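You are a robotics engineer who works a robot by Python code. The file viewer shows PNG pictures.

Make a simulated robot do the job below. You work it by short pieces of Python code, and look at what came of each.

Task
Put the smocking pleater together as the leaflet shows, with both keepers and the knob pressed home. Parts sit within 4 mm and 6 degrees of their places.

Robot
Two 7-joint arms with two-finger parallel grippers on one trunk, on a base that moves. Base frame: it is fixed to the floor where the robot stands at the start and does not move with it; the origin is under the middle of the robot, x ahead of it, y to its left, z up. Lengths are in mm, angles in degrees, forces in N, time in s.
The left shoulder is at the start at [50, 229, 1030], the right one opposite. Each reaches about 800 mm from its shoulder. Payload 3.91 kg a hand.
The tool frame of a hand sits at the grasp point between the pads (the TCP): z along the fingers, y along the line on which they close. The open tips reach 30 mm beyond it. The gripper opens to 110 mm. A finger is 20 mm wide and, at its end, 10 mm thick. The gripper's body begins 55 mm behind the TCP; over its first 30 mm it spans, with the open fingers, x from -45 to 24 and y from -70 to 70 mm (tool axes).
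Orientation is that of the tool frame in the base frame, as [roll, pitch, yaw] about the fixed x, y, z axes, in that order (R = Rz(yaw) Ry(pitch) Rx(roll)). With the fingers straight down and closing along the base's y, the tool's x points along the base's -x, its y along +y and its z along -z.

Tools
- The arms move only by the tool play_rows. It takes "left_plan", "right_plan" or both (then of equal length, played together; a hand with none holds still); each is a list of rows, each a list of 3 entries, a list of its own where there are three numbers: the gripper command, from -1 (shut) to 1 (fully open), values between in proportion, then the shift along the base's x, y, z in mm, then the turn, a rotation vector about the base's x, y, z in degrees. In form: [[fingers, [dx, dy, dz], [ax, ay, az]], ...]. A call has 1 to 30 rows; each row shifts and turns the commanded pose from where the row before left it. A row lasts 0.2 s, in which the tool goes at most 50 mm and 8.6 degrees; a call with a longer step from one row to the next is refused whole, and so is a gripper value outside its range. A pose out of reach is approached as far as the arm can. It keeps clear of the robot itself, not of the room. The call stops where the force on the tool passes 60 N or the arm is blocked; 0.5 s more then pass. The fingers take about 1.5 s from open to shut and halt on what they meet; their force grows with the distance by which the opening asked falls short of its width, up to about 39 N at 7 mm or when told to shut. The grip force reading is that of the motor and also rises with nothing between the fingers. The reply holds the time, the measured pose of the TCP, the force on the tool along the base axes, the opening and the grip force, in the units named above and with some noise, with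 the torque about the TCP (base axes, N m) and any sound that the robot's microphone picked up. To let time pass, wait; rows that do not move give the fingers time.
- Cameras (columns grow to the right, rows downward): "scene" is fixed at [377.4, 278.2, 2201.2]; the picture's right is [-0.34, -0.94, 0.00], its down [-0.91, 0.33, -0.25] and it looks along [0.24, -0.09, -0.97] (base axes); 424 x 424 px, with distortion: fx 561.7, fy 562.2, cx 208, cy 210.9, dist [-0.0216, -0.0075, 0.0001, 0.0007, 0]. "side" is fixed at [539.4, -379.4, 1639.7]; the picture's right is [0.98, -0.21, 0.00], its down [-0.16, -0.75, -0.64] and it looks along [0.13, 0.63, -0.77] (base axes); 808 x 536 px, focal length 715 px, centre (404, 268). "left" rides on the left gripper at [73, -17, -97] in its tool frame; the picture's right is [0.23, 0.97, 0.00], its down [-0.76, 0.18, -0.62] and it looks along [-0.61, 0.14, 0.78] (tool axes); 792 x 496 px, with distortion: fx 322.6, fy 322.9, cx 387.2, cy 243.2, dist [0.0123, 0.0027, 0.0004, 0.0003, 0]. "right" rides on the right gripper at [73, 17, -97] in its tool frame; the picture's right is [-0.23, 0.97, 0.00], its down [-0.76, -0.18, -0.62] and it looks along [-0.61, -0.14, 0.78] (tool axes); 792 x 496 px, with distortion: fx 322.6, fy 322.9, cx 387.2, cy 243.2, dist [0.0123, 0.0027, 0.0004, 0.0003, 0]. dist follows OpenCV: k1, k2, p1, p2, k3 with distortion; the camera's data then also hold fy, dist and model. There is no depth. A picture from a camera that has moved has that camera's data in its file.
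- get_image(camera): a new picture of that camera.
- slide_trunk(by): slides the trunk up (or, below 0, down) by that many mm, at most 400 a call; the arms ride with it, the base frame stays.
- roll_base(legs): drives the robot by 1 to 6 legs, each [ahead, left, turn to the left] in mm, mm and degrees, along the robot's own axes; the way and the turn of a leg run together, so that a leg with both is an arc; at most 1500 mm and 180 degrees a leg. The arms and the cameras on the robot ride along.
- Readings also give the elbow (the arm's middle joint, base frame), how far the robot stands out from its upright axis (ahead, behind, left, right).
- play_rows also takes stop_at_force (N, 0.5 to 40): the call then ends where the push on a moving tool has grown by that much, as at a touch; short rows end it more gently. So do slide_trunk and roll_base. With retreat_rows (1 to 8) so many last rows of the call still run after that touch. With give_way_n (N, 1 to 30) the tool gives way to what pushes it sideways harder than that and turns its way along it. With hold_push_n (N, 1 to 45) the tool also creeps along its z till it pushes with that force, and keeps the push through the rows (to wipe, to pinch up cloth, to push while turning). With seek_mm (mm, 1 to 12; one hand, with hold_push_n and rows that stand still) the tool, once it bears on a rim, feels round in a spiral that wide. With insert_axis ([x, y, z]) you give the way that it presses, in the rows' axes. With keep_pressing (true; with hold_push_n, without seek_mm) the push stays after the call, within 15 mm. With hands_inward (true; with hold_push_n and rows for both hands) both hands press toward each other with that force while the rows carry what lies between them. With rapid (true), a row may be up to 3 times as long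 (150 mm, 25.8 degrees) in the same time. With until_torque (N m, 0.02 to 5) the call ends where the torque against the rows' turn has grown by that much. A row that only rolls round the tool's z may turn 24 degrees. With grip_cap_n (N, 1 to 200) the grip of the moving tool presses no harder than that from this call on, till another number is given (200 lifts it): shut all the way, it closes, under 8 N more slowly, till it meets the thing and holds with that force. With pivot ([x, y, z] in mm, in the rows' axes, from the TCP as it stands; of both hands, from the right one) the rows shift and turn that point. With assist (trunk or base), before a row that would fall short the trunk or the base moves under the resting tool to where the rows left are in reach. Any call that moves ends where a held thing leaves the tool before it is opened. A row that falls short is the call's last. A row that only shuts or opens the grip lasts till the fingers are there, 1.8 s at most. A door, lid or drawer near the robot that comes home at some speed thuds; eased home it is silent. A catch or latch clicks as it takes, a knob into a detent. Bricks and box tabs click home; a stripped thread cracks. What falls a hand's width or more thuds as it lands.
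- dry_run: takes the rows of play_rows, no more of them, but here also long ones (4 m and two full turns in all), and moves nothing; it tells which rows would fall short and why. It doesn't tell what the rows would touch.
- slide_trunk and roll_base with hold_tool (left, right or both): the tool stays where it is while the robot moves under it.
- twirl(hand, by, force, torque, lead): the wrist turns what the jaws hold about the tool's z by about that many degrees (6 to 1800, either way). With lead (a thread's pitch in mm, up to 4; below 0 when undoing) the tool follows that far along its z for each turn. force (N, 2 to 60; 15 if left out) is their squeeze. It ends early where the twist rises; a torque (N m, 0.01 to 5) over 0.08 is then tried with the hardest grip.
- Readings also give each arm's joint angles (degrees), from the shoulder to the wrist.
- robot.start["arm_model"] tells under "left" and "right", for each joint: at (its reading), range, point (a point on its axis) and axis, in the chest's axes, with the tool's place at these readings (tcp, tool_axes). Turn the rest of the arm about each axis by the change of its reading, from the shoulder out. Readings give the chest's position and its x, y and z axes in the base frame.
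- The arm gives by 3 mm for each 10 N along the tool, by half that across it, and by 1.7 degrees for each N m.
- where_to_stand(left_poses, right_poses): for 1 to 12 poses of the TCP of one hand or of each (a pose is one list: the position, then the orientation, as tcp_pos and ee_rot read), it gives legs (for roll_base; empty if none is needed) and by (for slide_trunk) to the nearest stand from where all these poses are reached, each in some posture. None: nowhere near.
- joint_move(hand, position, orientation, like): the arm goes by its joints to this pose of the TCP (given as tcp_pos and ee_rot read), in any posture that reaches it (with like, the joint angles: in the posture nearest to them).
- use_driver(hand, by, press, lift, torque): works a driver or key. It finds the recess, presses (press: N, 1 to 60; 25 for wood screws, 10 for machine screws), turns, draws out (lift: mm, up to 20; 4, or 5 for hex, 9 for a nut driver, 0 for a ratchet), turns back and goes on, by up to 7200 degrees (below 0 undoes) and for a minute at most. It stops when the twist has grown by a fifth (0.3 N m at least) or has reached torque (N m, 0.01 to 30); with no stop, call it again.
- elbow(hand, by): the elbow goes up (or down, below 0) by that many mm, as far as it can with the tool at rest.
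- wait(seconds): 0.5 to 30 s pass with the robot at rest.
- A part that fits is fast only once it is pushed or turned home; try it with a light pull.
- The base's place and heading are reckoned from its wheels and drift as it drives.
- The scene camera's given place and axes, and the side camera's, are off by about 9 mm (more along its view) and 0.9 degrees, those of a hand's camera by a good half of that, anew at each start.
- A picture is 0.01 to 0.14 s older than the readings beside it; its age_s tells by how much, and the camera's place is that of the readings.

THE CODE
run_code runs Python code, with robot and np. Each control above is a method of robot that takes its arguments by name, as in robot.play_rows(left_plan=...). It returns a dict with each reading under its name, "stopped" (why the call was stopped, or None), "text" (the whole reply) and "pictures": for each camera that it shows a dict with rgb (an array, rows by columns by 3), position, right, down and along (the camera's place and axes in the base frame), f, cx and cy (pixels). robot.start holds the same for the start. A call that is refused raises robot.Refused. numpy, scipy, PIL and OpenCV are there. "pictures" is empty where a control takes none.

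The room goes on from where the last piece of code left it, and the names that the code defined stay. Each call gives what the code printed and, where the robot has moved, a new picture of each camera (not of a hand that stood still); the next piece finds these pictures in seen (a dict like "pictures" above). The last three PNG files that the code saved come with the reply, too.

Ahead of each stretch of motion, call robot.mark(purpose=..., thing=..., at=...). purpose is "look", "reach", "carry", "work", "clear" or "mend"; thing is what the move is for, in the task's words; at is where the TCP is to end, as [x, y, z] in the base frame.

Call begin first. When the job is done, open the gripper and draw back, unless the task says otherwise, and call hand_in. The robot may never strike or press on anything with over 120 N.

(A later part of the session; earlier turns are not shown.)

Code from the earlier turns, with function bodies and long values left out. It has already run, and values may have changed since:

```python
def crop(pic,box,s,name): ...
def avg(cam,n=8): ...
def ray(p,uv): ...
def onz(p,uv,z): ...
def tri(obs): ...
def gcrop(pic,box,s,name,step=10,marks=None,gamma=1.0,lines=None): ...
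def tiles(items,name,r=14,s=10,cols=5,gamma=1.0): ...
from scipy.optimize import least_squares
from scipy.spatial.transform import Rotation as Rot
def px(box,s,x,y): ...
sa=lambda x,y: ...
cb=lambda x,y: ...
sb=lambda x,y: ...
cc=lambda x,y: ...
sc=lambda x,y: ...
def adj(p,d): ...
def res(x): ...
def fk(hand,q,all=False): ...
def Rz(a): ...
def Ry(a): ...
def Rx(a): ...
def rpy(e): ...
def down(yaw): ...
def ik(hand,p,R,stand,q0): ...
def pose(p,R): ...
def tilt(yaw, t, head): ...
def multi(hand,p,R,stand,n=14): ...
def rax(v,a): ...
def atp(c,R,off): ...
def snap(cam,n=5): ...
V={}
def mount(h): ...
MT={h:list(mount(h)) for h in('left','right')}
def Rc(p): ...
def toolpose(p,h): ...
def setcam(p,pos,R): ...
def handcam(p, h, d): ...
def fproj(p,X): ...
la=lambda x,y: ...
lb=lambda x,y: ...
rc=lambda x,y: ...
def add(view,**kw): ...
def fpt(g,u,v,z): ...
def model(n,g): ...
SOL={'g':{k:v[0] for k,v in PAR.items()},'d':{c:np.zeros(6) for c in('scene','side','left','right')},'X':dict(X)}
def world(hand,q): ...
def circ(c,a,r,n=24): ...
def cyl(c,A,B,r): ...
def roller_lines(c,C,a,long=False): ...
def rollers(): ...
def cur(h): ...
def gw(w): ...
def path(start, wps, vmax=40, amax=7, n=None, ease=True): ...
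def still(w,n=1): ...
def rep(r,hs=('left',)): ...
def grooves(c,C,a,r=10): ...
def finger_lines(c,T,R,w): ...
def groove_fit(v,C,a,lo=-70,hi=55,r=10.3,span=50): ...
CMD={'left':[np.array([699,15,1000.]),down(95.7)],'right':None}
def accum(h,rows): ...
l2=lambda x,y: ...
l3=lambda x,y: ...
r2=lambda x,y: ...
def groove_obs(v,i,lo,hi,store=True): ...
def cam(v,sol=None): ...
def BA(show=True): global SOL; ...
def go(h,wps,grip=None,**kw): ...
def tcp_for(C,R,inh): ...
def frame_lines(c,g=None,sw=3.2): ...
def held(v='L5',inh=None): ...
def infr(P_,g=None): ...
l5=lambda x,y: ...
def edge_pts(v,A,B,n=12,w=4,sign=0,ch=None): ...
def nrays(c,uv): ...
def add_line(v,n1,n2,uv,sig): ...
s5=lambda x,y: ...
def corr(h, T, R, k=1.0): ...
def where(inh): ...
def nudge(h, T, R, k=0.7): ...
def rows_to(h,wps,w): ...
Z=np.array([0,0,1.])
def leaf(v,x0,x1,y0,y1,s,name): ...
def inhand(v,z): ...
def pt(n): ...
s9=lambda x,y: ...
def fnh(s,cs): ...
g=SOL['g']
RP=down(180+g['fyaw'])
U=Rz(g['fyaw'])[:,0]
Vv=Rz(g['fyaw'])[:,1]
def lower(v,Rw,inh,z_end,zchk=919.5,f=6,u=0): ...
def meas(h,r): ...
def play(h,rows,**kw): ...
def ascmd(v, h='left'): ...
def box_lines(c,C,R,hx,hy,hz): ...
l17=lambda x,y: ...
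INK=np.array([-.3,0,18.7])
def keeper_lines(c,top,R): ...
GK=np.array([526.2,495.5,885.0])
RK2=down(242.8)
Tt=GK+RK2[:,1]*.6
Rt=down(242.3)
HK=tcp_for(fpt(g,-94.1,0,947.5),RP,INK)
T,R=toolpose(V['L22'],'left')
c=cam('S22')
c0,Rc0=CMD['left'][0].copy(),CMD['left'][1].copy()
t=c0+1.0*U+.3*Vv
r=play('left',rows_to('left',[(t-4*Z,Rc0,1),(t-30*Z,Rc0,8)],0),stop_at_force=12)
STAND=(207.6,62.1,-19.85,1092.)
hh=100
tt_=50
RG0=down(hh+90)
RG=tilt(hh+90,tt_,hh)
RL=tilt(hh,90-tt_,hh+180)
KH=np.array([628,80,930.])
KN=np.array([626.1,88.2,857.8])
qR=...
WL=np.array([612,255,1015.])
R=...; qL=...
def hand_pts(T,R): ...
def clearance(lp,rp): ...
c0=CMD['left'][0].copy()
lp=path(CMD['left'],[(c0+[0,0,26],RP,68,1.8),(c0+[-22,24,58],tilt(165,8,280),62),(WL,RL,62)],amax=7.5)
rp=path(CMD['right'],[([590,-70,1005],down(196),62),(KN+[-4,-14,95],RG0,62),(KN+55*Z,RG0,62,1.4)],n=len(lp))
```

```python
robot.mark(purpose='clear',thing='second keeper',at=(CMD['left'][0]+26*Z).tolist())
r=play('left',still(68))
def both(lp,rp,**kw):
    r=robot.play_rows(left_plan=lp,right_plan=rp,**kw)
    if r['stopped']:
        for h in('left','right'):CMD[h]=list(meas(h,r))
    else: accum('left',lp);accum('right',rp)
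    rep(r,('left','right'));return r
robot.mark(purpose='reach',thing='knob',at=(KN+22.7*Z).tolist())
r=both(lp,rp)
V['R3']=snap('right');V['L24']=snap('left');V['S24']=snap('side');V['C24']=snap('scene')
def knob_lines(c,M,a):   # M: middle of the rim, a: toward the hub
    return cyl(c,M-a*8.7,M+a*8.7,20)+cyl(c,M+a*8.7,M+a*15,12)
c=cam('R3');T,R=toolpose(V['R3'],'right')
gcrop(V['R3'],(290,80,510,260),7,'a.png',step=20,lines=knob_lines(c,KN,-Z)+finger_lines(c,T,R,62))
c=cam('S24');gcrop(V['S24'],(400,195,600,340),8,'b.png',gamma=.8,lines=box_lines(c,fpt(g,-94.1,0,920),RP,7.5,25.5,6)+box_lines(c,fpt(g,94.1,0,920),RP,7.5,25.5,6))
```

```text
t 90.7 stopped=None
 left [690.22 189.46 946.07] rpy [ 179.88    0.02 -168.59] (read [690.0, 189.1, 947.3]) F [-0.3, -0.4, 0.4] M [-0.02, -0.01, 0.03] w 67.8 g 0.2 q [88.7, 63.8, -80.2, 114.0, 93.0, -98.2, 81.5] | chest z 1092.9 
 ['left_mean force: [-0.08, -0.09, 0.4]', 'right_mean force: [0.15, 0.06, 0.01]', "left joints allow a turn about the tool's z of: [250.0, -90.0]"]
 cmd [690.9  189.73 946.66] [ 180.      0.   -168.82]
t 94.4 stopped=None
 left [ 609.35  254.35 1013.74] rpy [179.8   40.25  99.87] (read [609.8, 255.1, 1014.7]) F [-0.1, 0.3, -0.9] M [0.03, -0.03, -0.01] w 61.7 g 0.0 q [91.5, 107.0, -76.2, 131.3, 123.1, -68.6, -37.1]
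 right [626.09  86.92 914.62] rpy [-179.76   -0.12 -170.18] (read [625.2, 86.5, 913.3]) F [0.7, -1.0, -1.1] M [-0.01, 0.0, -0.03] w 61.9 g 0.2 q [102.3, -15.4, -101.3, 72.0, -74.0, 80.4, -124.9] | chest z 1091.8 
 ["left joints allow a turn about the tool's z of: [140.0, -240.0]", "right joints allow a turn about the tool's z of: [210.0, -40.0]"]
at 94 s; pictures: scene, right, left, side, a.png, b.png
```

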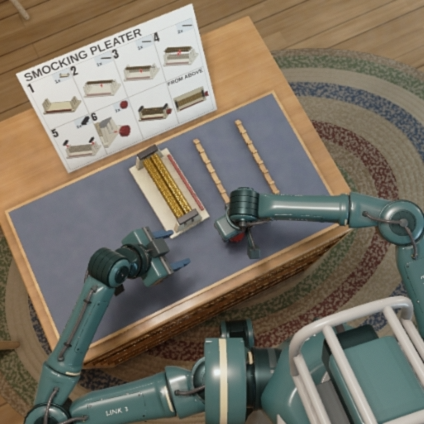

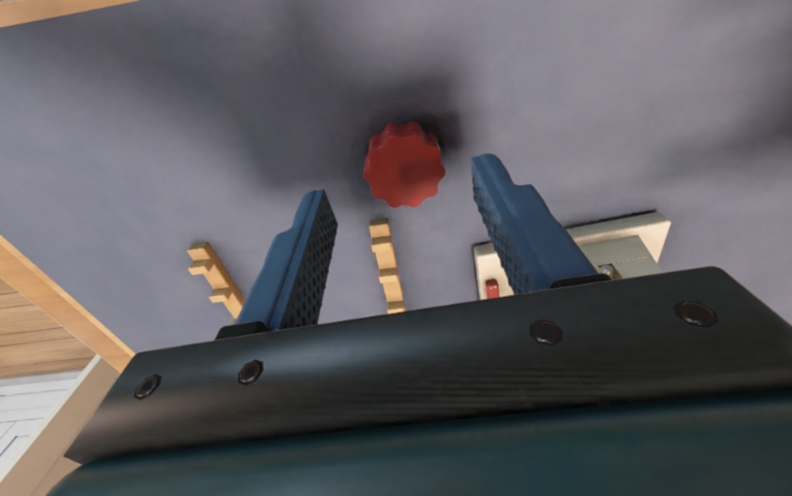

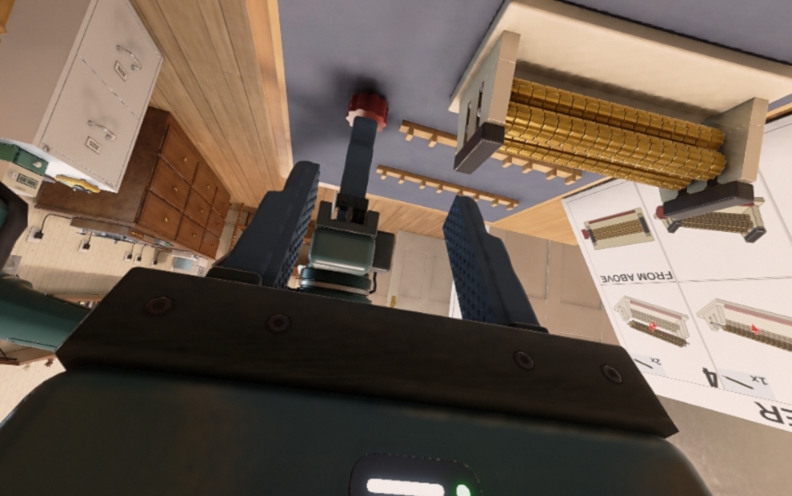

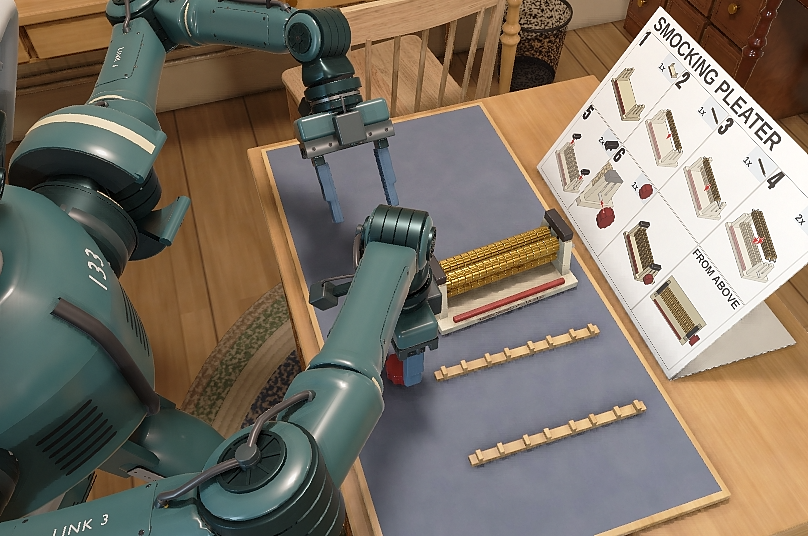

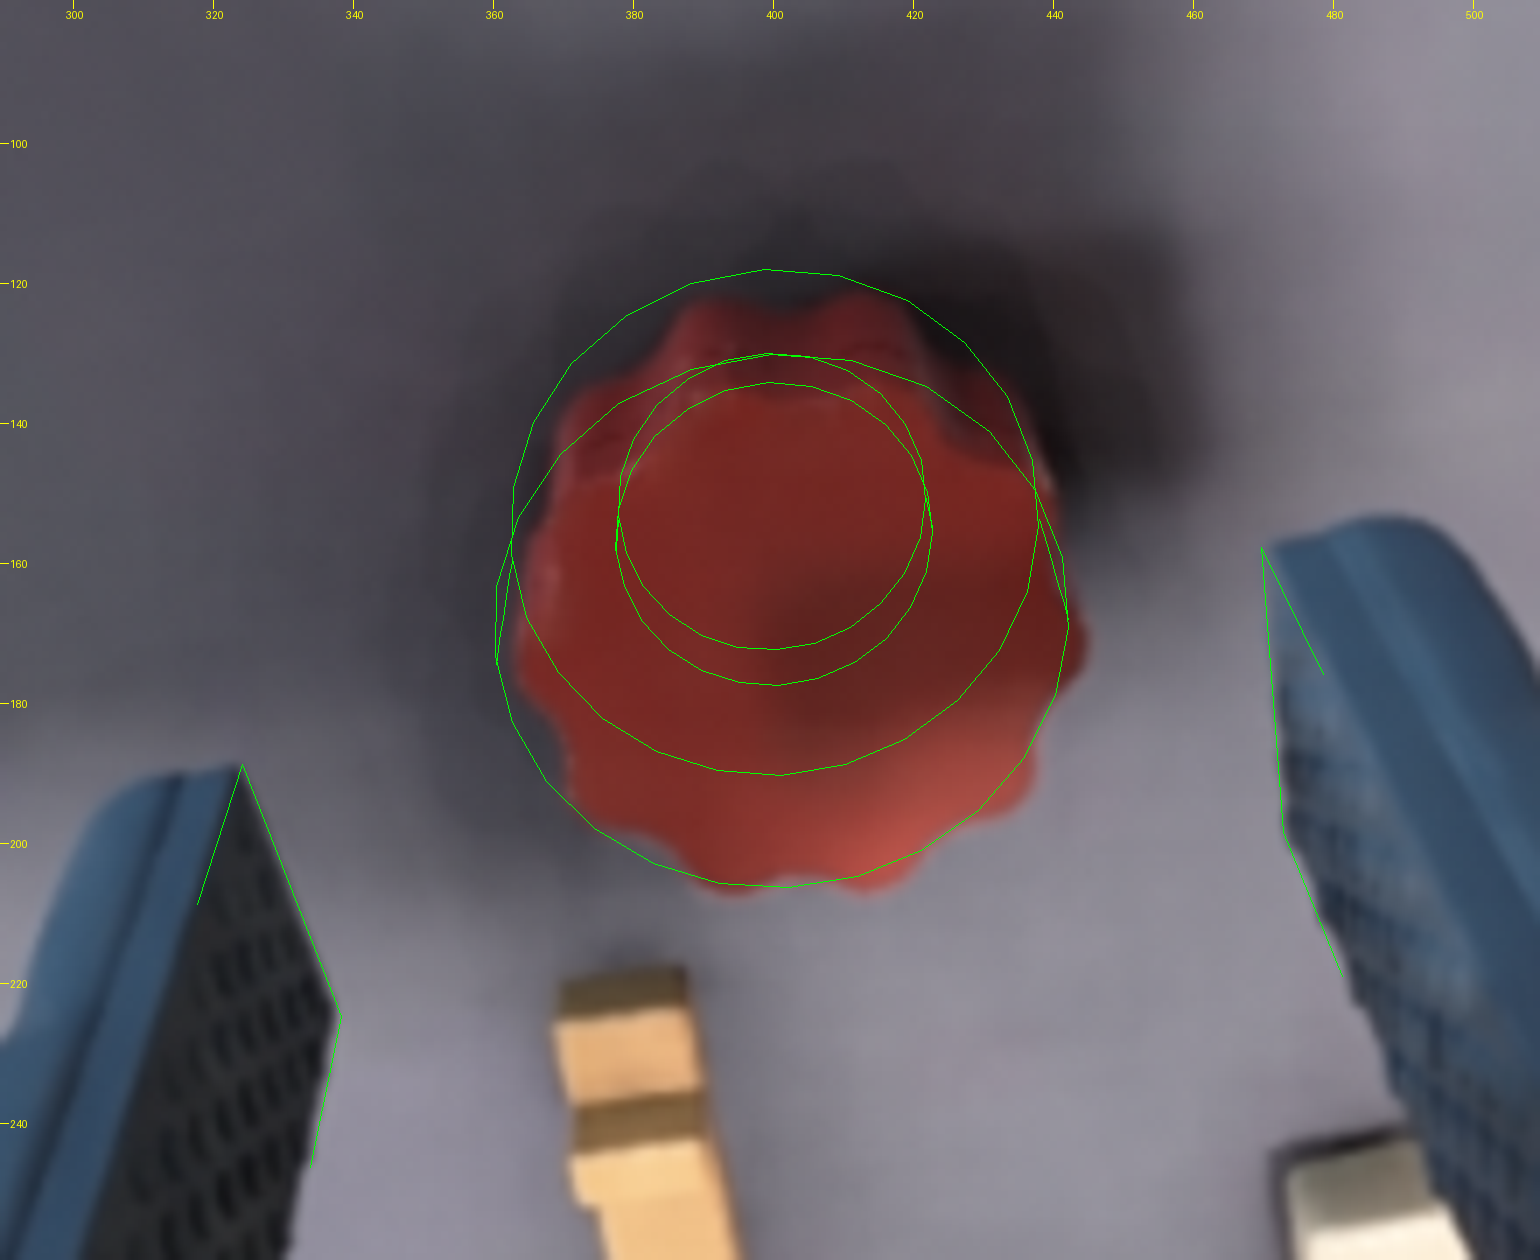

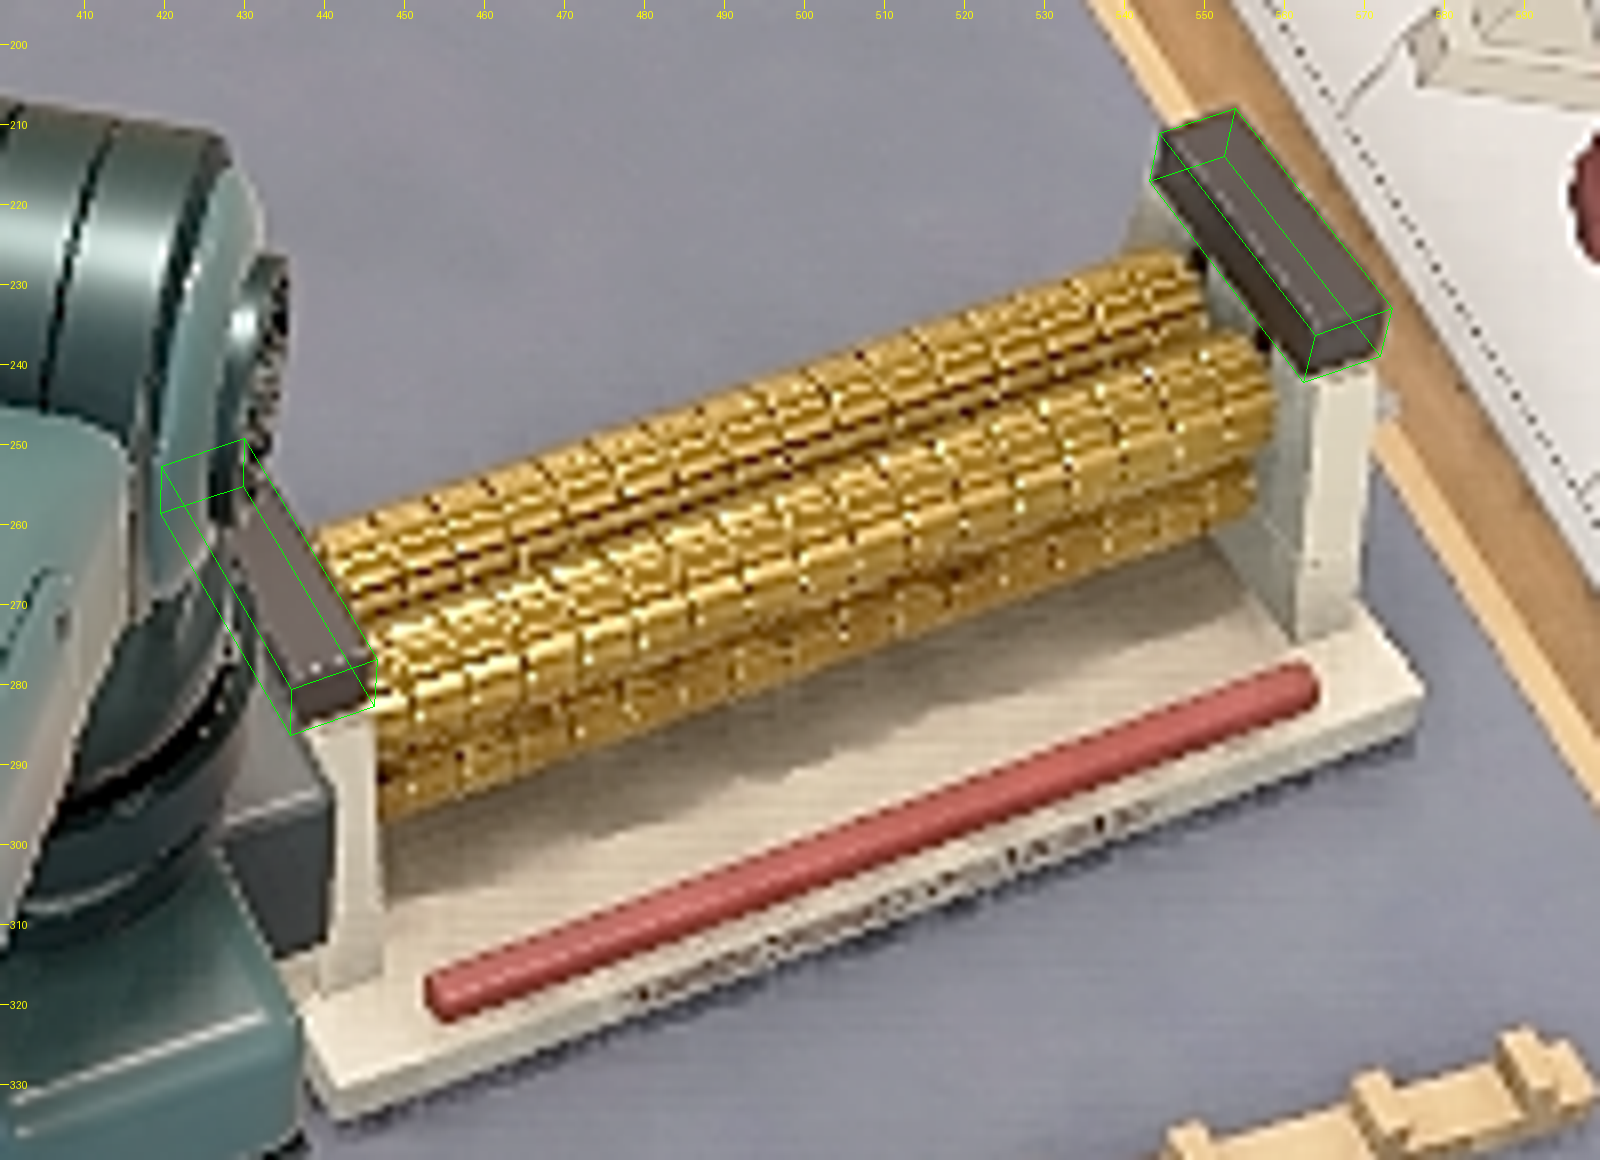

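```python
r3=lambda x,y:px((290,80),7,x,y)
c=cam('R3');T,R=toolpose(V['R3'],'right')
lob=[r3(1090,648),r3(1030,797),r3(876,894),r3(728,896),r3(582,810),r3(517,668)]
Pk=np.array([R.T@(onz(c,u,866.5)-T) for u in lob])
s=least_squares(lambda x:np.hypot(Pk[:,0]-x[0],Pk[:,1]-x[1])-x[2],[0,0,20]);print('centre in tool, radius',s.x,s.fun,Pk[0,2])
ang=np.degrees(np.arctan2(Pk[:,1]-s.x[1],Pk[:,0]-s.x[0]));print(ang)
ph=np.degrees(np.angle(np.exp(1j*np.radians(ang-90)*10).mean()))/10;print('lobe is turned from tool y by',ph)
print(fproj(c,np.array([pt('kA'),pt('kB'),pt('fNF'),pt('fNB')])),r3(687,1008),r3(555,1022),r3(1287,1232))
dW=R@np.array([s.x[0],s.x[1],0]);print(dW)
```

```text
centre in tool, radius [-1.98  2.78 20.04] [-0.07  0.05  0.07 -0.02 -0.13  0.1 ] 48.02069870622881
[ 100.46  135.82  175.43 -152.3  -114.1   -78.91]
lobe is turned from tool y by 11.058555258013572
[[385.87 221.07]
 [365.81 222.94]
 [475.24 254.53]
 [670.51 218.66]] (387.6428571428571, 223.5) (368.7857142857143, 225.5) (473.3571428571429, 255.5)
[ 1.48  3.07 -0.02]
at 94 s; pictures: none, as the robot has not moved
```

```python
Tt=CMD['right'][0]+dW-33.5*Z;Rt=down(179.2)
r=play('right',rows_to('right',[(Tt+18*Z,down(184),1),(Tt+6*Z,Rt,1),(Tt,Rt,1)],56))
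r=play('right',still(0))
V['R4']=snap('right');ascmd('R4','right');c=cam('R4');T,R=toolpose(V['R4'],'right')
gcrop(V['R4'],(290,110,510,280),7,'a.png',step=20,lines=knob_lines(c,T+R@[0,0,23.2],R[:,2])+finger_lines(c,T,R,40))
```

```text
t 95.3 stopped=None
 right [626.78  90.69 880.72] rpy [-179.81   -0.11  179.23] (read [627.3, 89.9, 880.2]) F [0.3, 0.7, -0.3] M [0.05, 0.02, 0.02] w 56.0 g 0.1 q [99.3, -16.8, -104.7, 70.7, -75.4, 77.2, -114.4] | chest z 1091.8 
 ["right joints allow a turn about the tool's z of: [200.0, -60.0]"]
 cmd [627.58  91.27 879.28] [180.    0.  179.2]
t 96.1 stopped=None
 right [626.76  90.6  880.3 ] rpy [-179.75   -0.29  178.91] (read [627.2, 89.9, 880.2]) F [0.1, -0.4, -0.6] M [-0.01, 0.02, 0.01] w 38.6 g 39.3 q [99.3, -16.8, -104.7, 70.7, -75.4, 77.2, -114.1] | chest z 1091.8 
 ['left_mean force: [0.04, 0.12, -0.04]', 'right_mean force: [-0.12, -0.19, 0.05]', "right joints allow a turn about the tool's z of: [200.0, -60.0]"]
 cmd [627.58  91.27 879.28] [180.    0.  179.2]
at 96 s; pictures: scene, right, side, a.png
```

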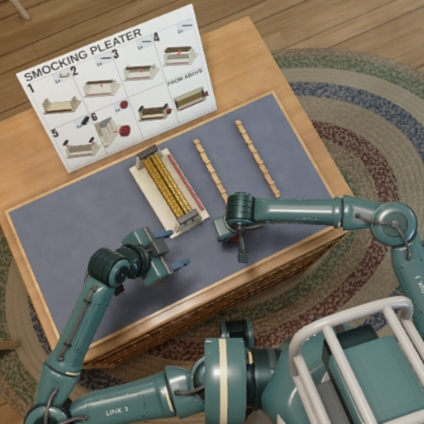

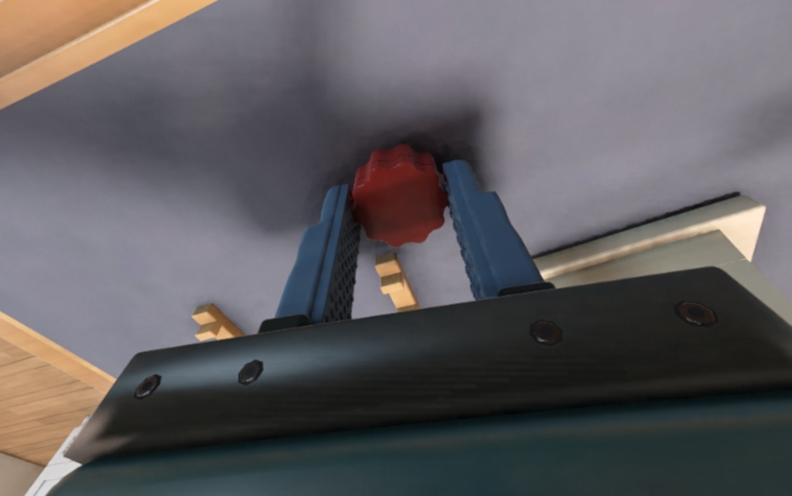

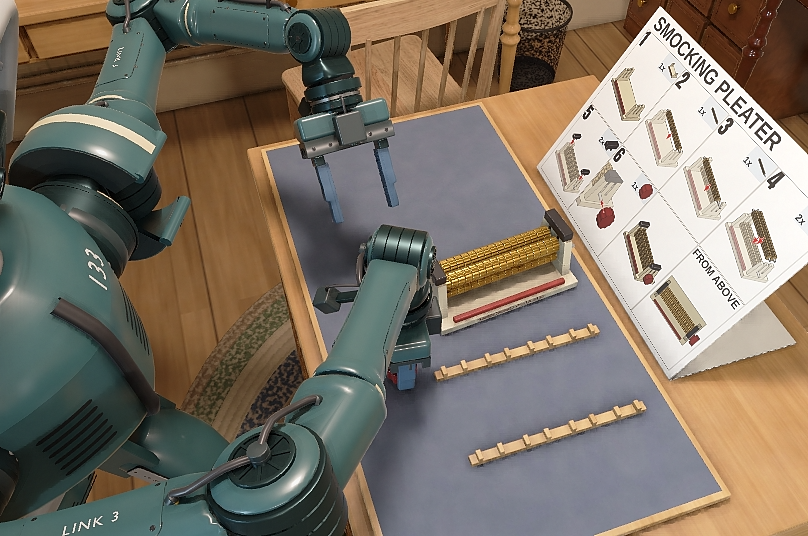

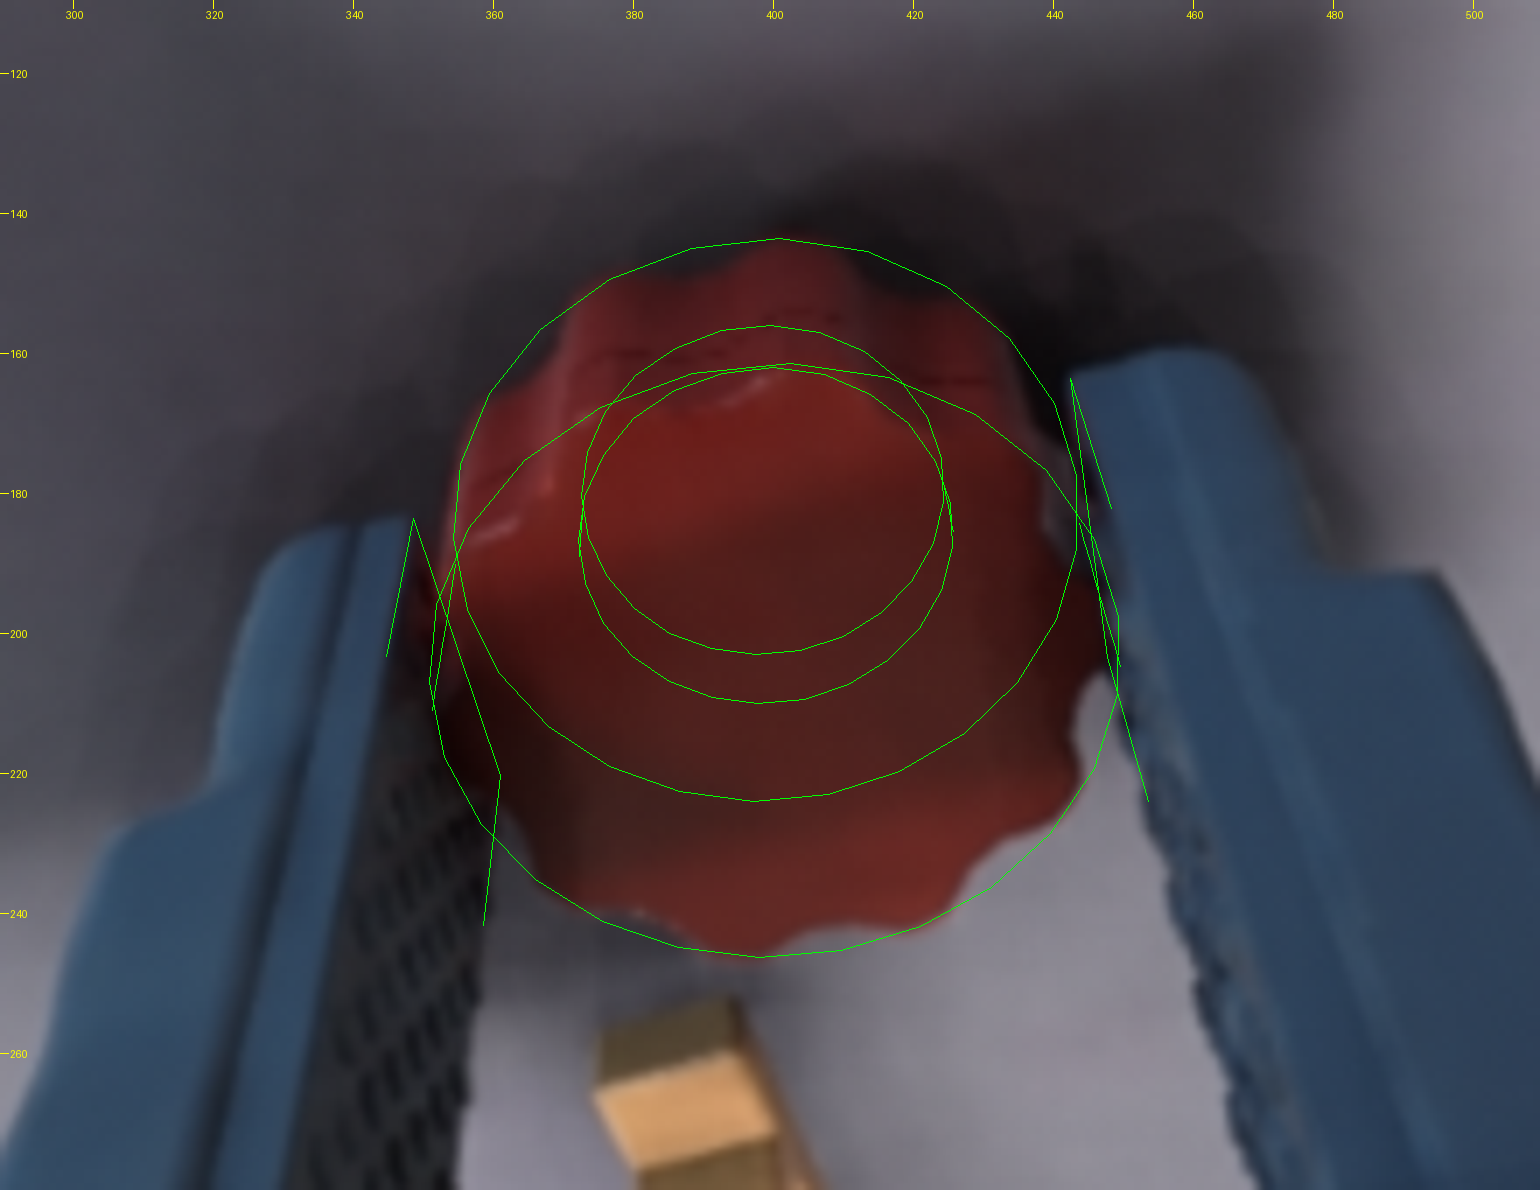

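```python
cR=CMD['right'][0].copy()
rp=path(CMD['right'],[(cR+[0,-1,22],down(180),0,2),(atp(KH,RG,23.2),RG,0)],amax=7)
lp=path(CMD['left'],[(WL+[2,-20,-2],RL,62,4),(atp(KH,RL,62),RL,62)],n=len(rp))
print(len(lp),len(rp),clearance(lp,rp));d=robot.dry_run(left_plan=lp,right_plan=rp)['text'];print(d)
assert 'every row' in d and len(lp)==len(rp) and min(x[0] for x in clearance(lp,rp))>12
robot.mark(purpose='carry',thing='knob',at=atp(KH,RG,23.2).tolist())
r=both(lp,rp)
V['R5']=snap('right');V['L25']=snap('left');V['S25']=snap('side');ascmd('R5','right');ascmd('L25')
c=cam('L25');T,R=toolpose(V['L25'],'left')
gcrop(V['L25'],(290,70,500,260),7,'a.png',step=20,gamma=.7,lines=knob_lines(c,KH,RG[:,2])+finger_lines(c,T,R,62))
gcrop(V['L25'],(290,70,500,260),7,'b.png',step=20,gamma=.7)
c=cam('R5');gcrop(V['R5'],(290,80,650,330),4,'c.png',step=20,gamma=.7,lines=knob_lines(c,KH,RG[:,2])+finger_lines(c,T,R,62))
```

```text
10 10 [(65, 987, 861), (66, 986, 874), (69, 985, 878), (69, 985, 882), (70, 982, 885), (64, 976, 887), (45, 969, 888), (27, 960, 889), (26, 952, 888), (25, 949, 888)]
every row is in reach
t 98.6 stopped=None
 left [620.83 118.92 977.19] rpy [179.79  40.23  99.95] (read [619.8, 120.3, 978.3]) F [0.8, 0.2, 0.0] M [-0.02, 0.03, 0.01] w 61.7 g 0.1 q [84.2, 80.9, -77.5, 135.6, 98.3, -55.4, -6.5]
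 right [631.07  59.99 946.59] rpy [ 130.39   -0.28 -169.99] (read [631.0, 61.2, 946.3]) F [0.7, -0.3, -0.4] M [-0.01, 0.0, 0.01] w 38.6 g 38.9 q [81.0, 9.4, -82.7, 81.7, -59.6, 63.1, -146.8] | chest z 1095.7 
 ["left joints allow a turn about the tool's z of: [160.0, -170.0]", "right joints allow a turn about the tool's z of: [360.0, -30.0]"]
at 99 s; pictures: scene, right, left, side, a.png, b.png, c.png
```

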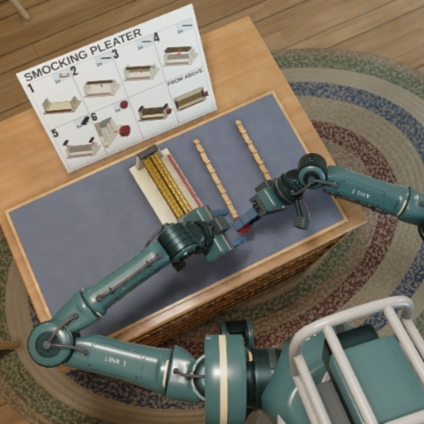

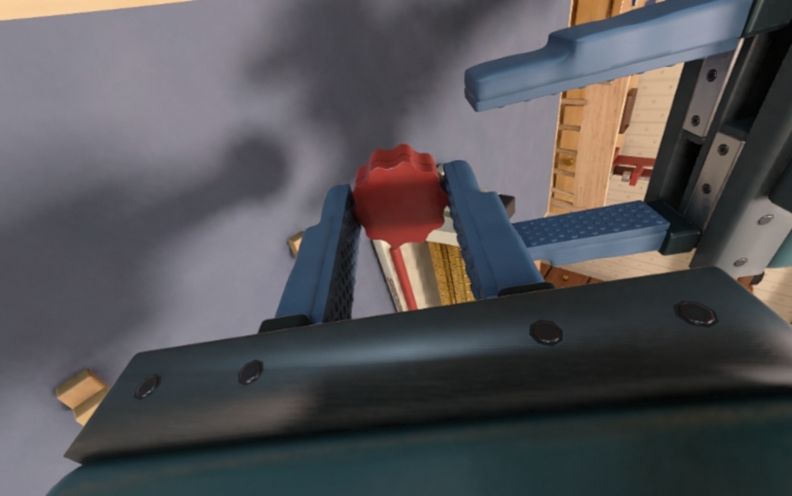

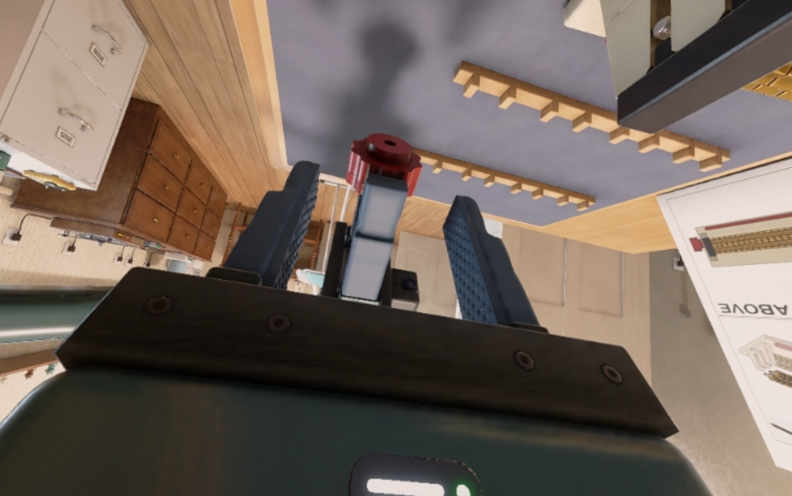

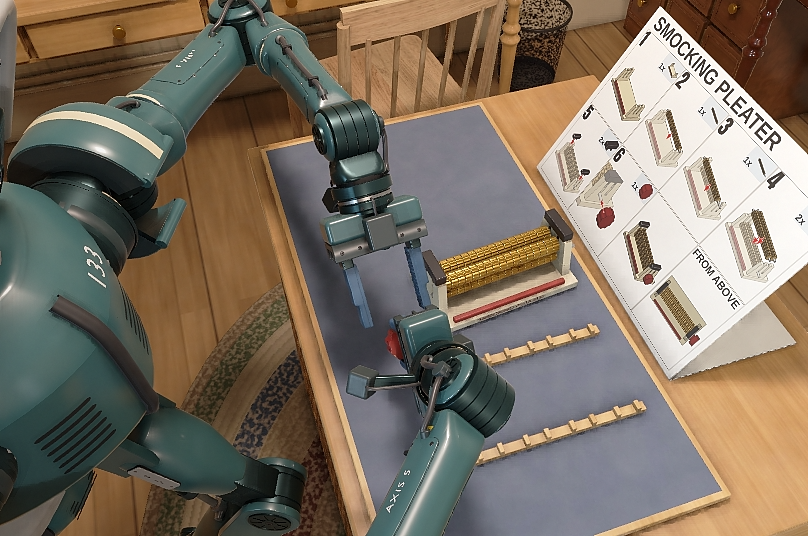

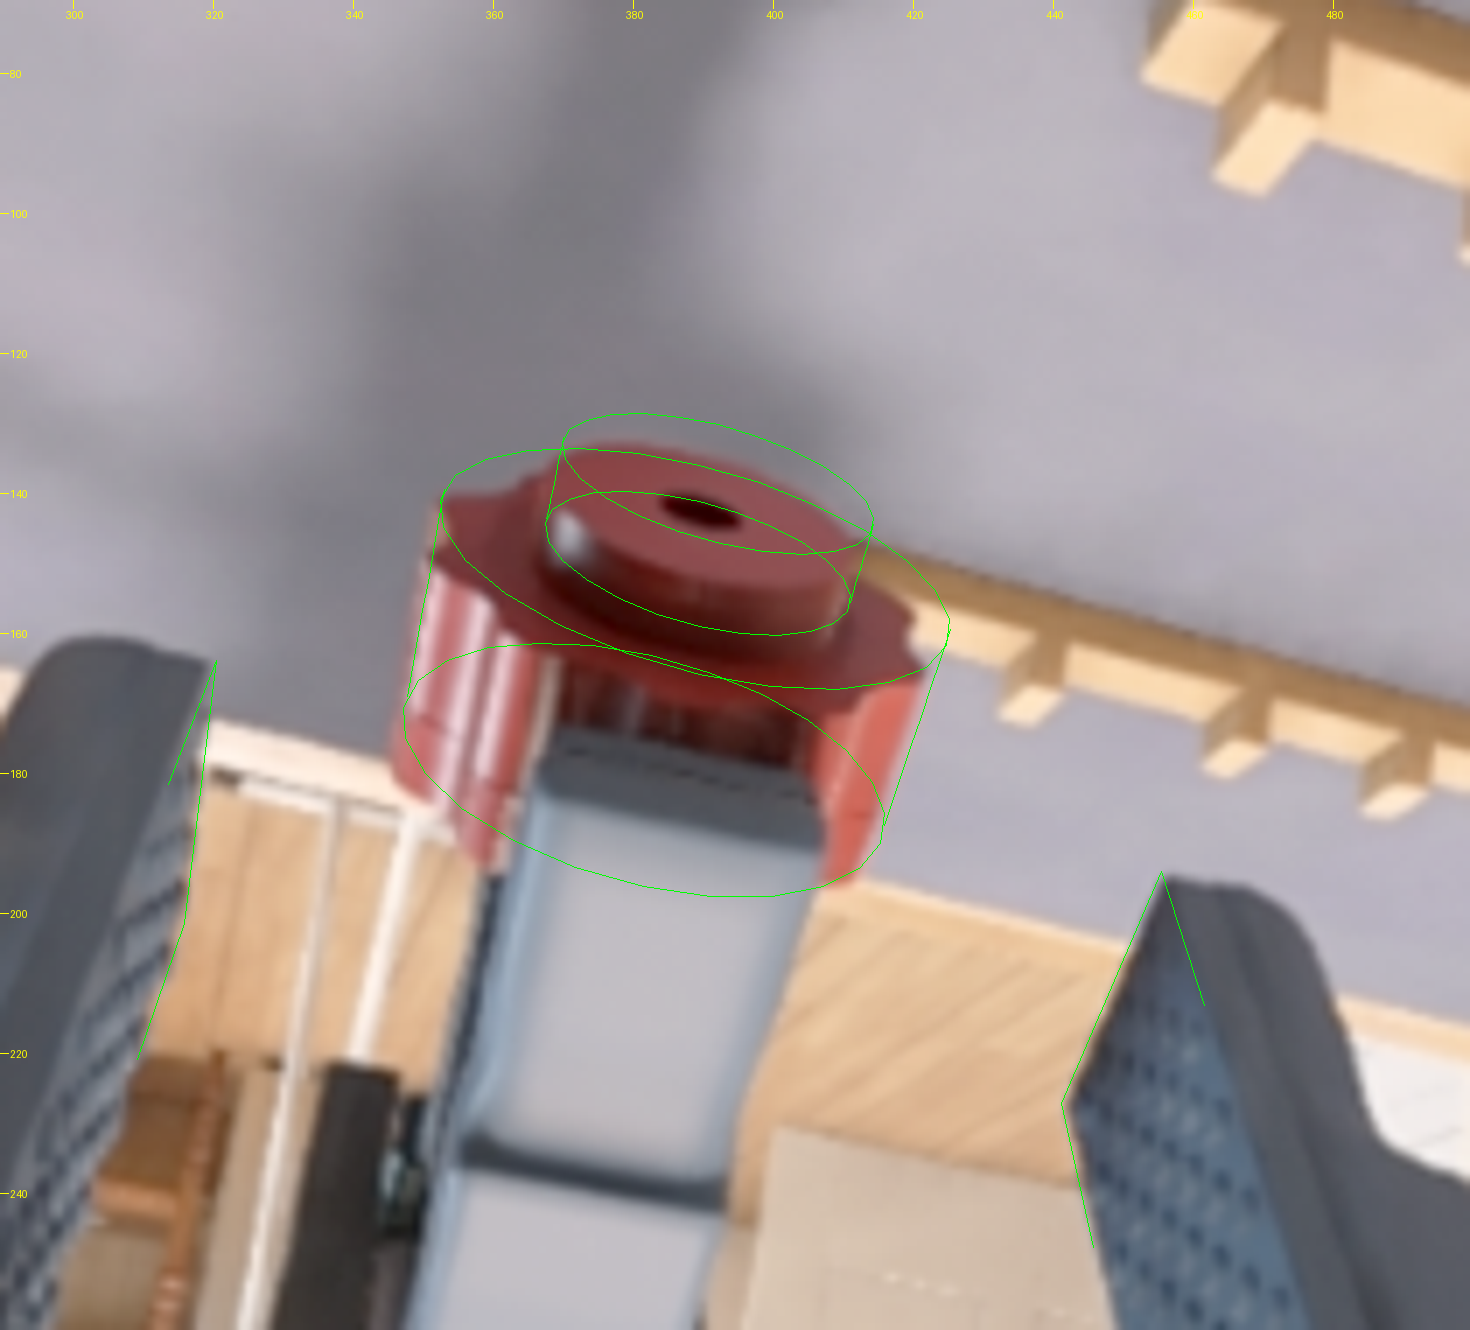

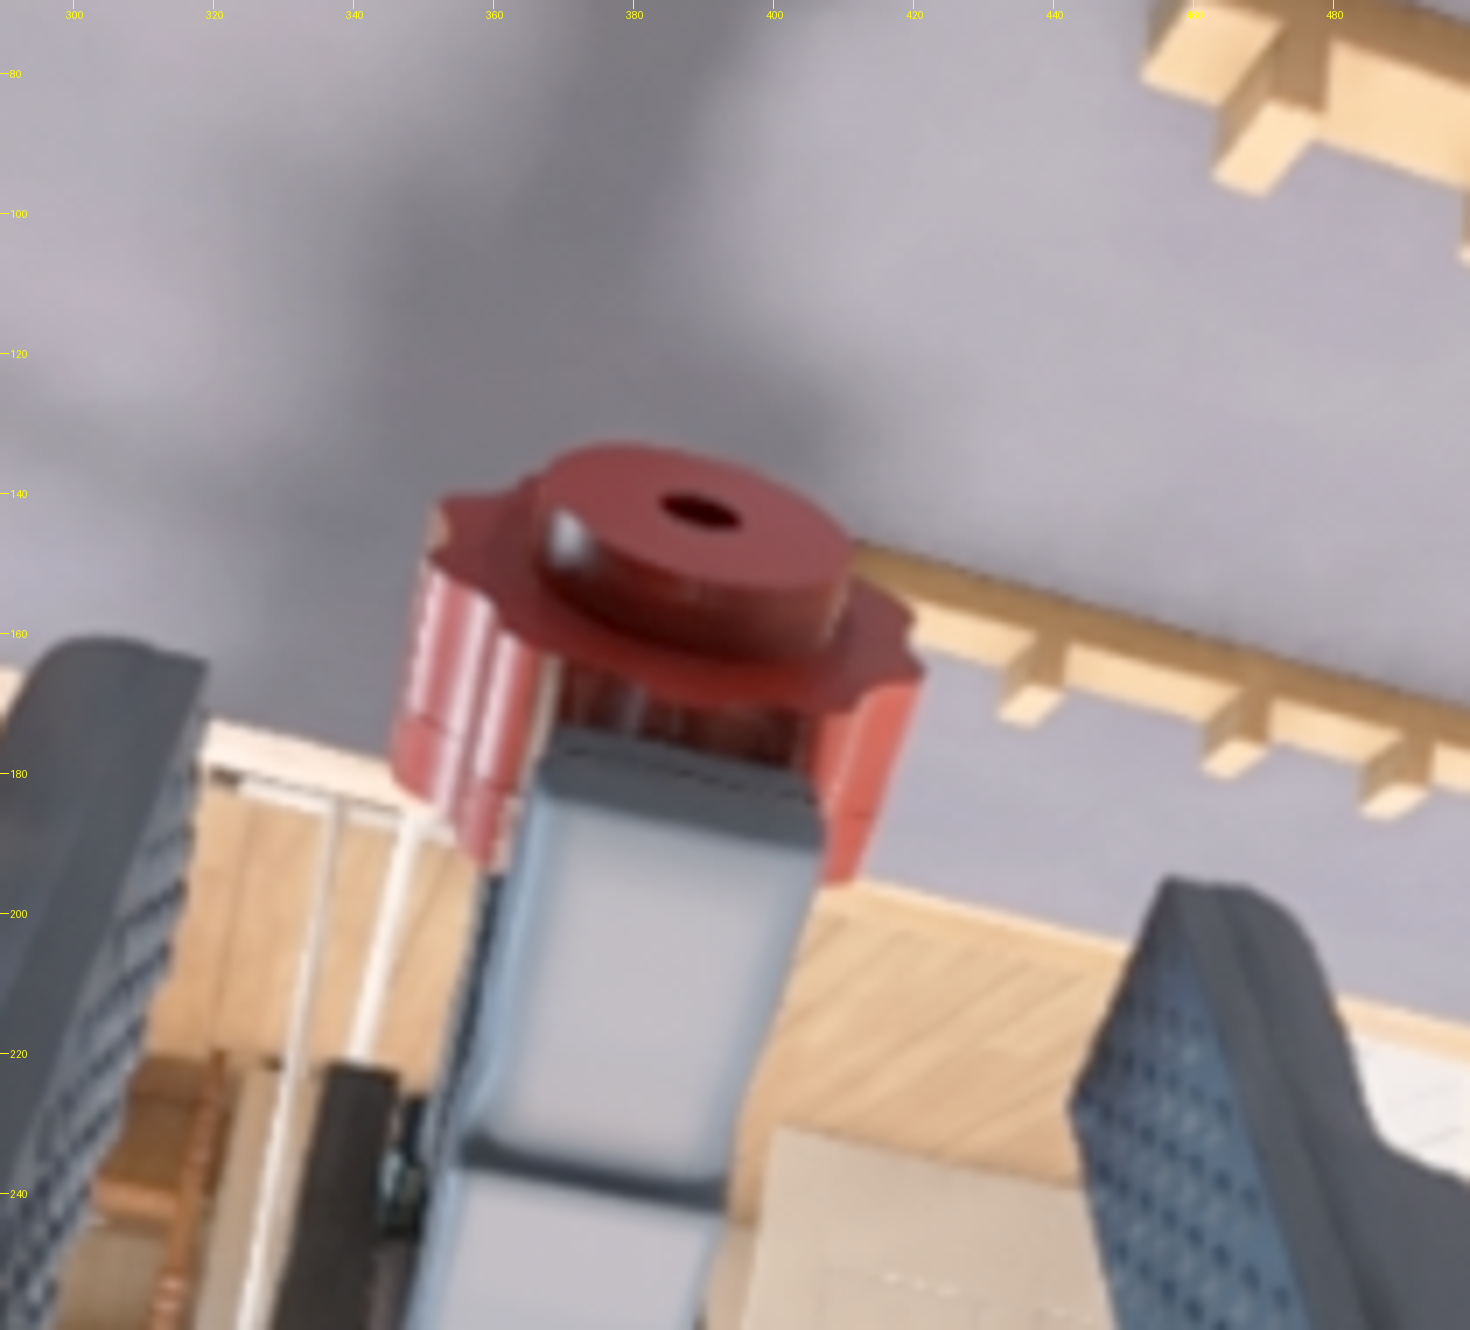

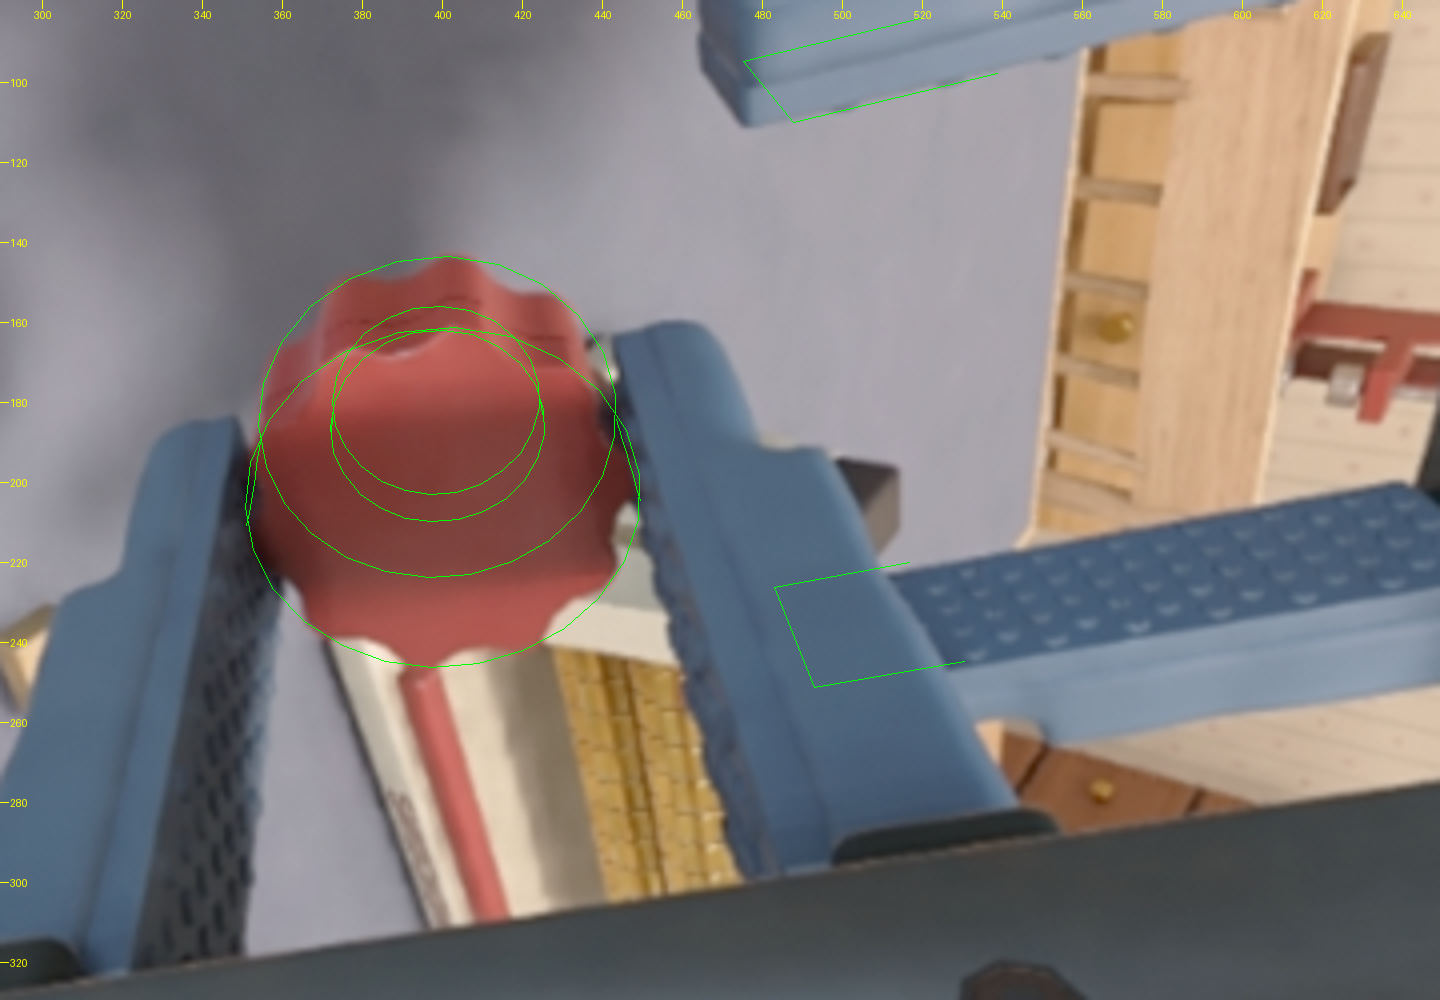

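```python
def toolcam(v):
    h=V[v]['cam'];d=SOL['d'][h];return setcam(V[v],MT[h][0]+d[:3],Rot.from_rotvec(np.radians(d[3:])).as_matrix()@MT[h][1])
cl=toolcam('L25');cr=toolcam('R5')
Rrel=rpy(r['left_ee_rot']).T@rpy(r['right_ee_rot']);print(Rrel)
l25=lambda x,y:px((290,70),7,x,y);r5=lambda x,y:px((290,80),4,x,y)
KG=np.array([0,0,23.2])
def f(t):   # t: rim middle in the left tool frame
    a=Rrel[:,2];o=t-Rrel@KG
    tip=Rrel.T@(np.array([-9.64,-31.4,26.08])-o);tip2=Rrel.T@(np.array([-9.64,31.4,26.08])-o)
    e1=fproj(cl,t+a*15)[0]-l25(700,512)
    e2=min((fproj(cr,x)[0]-r5(747,126) for x in(tip,tip2)),key=np.linalg.norm)
    return np.r_[e1,e2]
s=least_squares(f,[0,0,62]);print(s.x,s.fun);tK=s.x
def lobed(M,a,ref,ph=0):
    w=np.cross(a,ref);t=np.linspace(0,2*np.pi,121)[:,None];rr=18.9+1.15*np.cos(10*(t-np.radians(ph)));return M+rr*(np.cos(t)*ref+np.sin(t)*w)
def knob2(c,M,a,ref,ph=0):
    return [fproj(c,lobed(M+a*s_,a,ref,ph)) for s_ in(-8.7,8.7)]+[fproj(c,circ(M+a*15,a,12,48)),fproj(c,circ(M+a*15,a,3.1))]
gcrop(V['L25'],(335,120,440,210),14,'a.png',step=10,gamma=.7,lines=knob2(cl,tK,Rrel[:,2],Rrel[:,1]))
gcrop(V['R5'],(335,130,500,260),9,'b.png',step=10,gamma=.7,lines=knob2(cr,KG,Z,np.array([0,1.,0])))
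```

```text
[[-0.    0.    1.  ]
 [-1.    0.01 -0.  ]
 [-0.01 -1.    0.  ]]
[-1.57 -0.78 58.83] [0.51 0.36 0.17 0.36]
at 99 s; pictures: a.png, b.png
```

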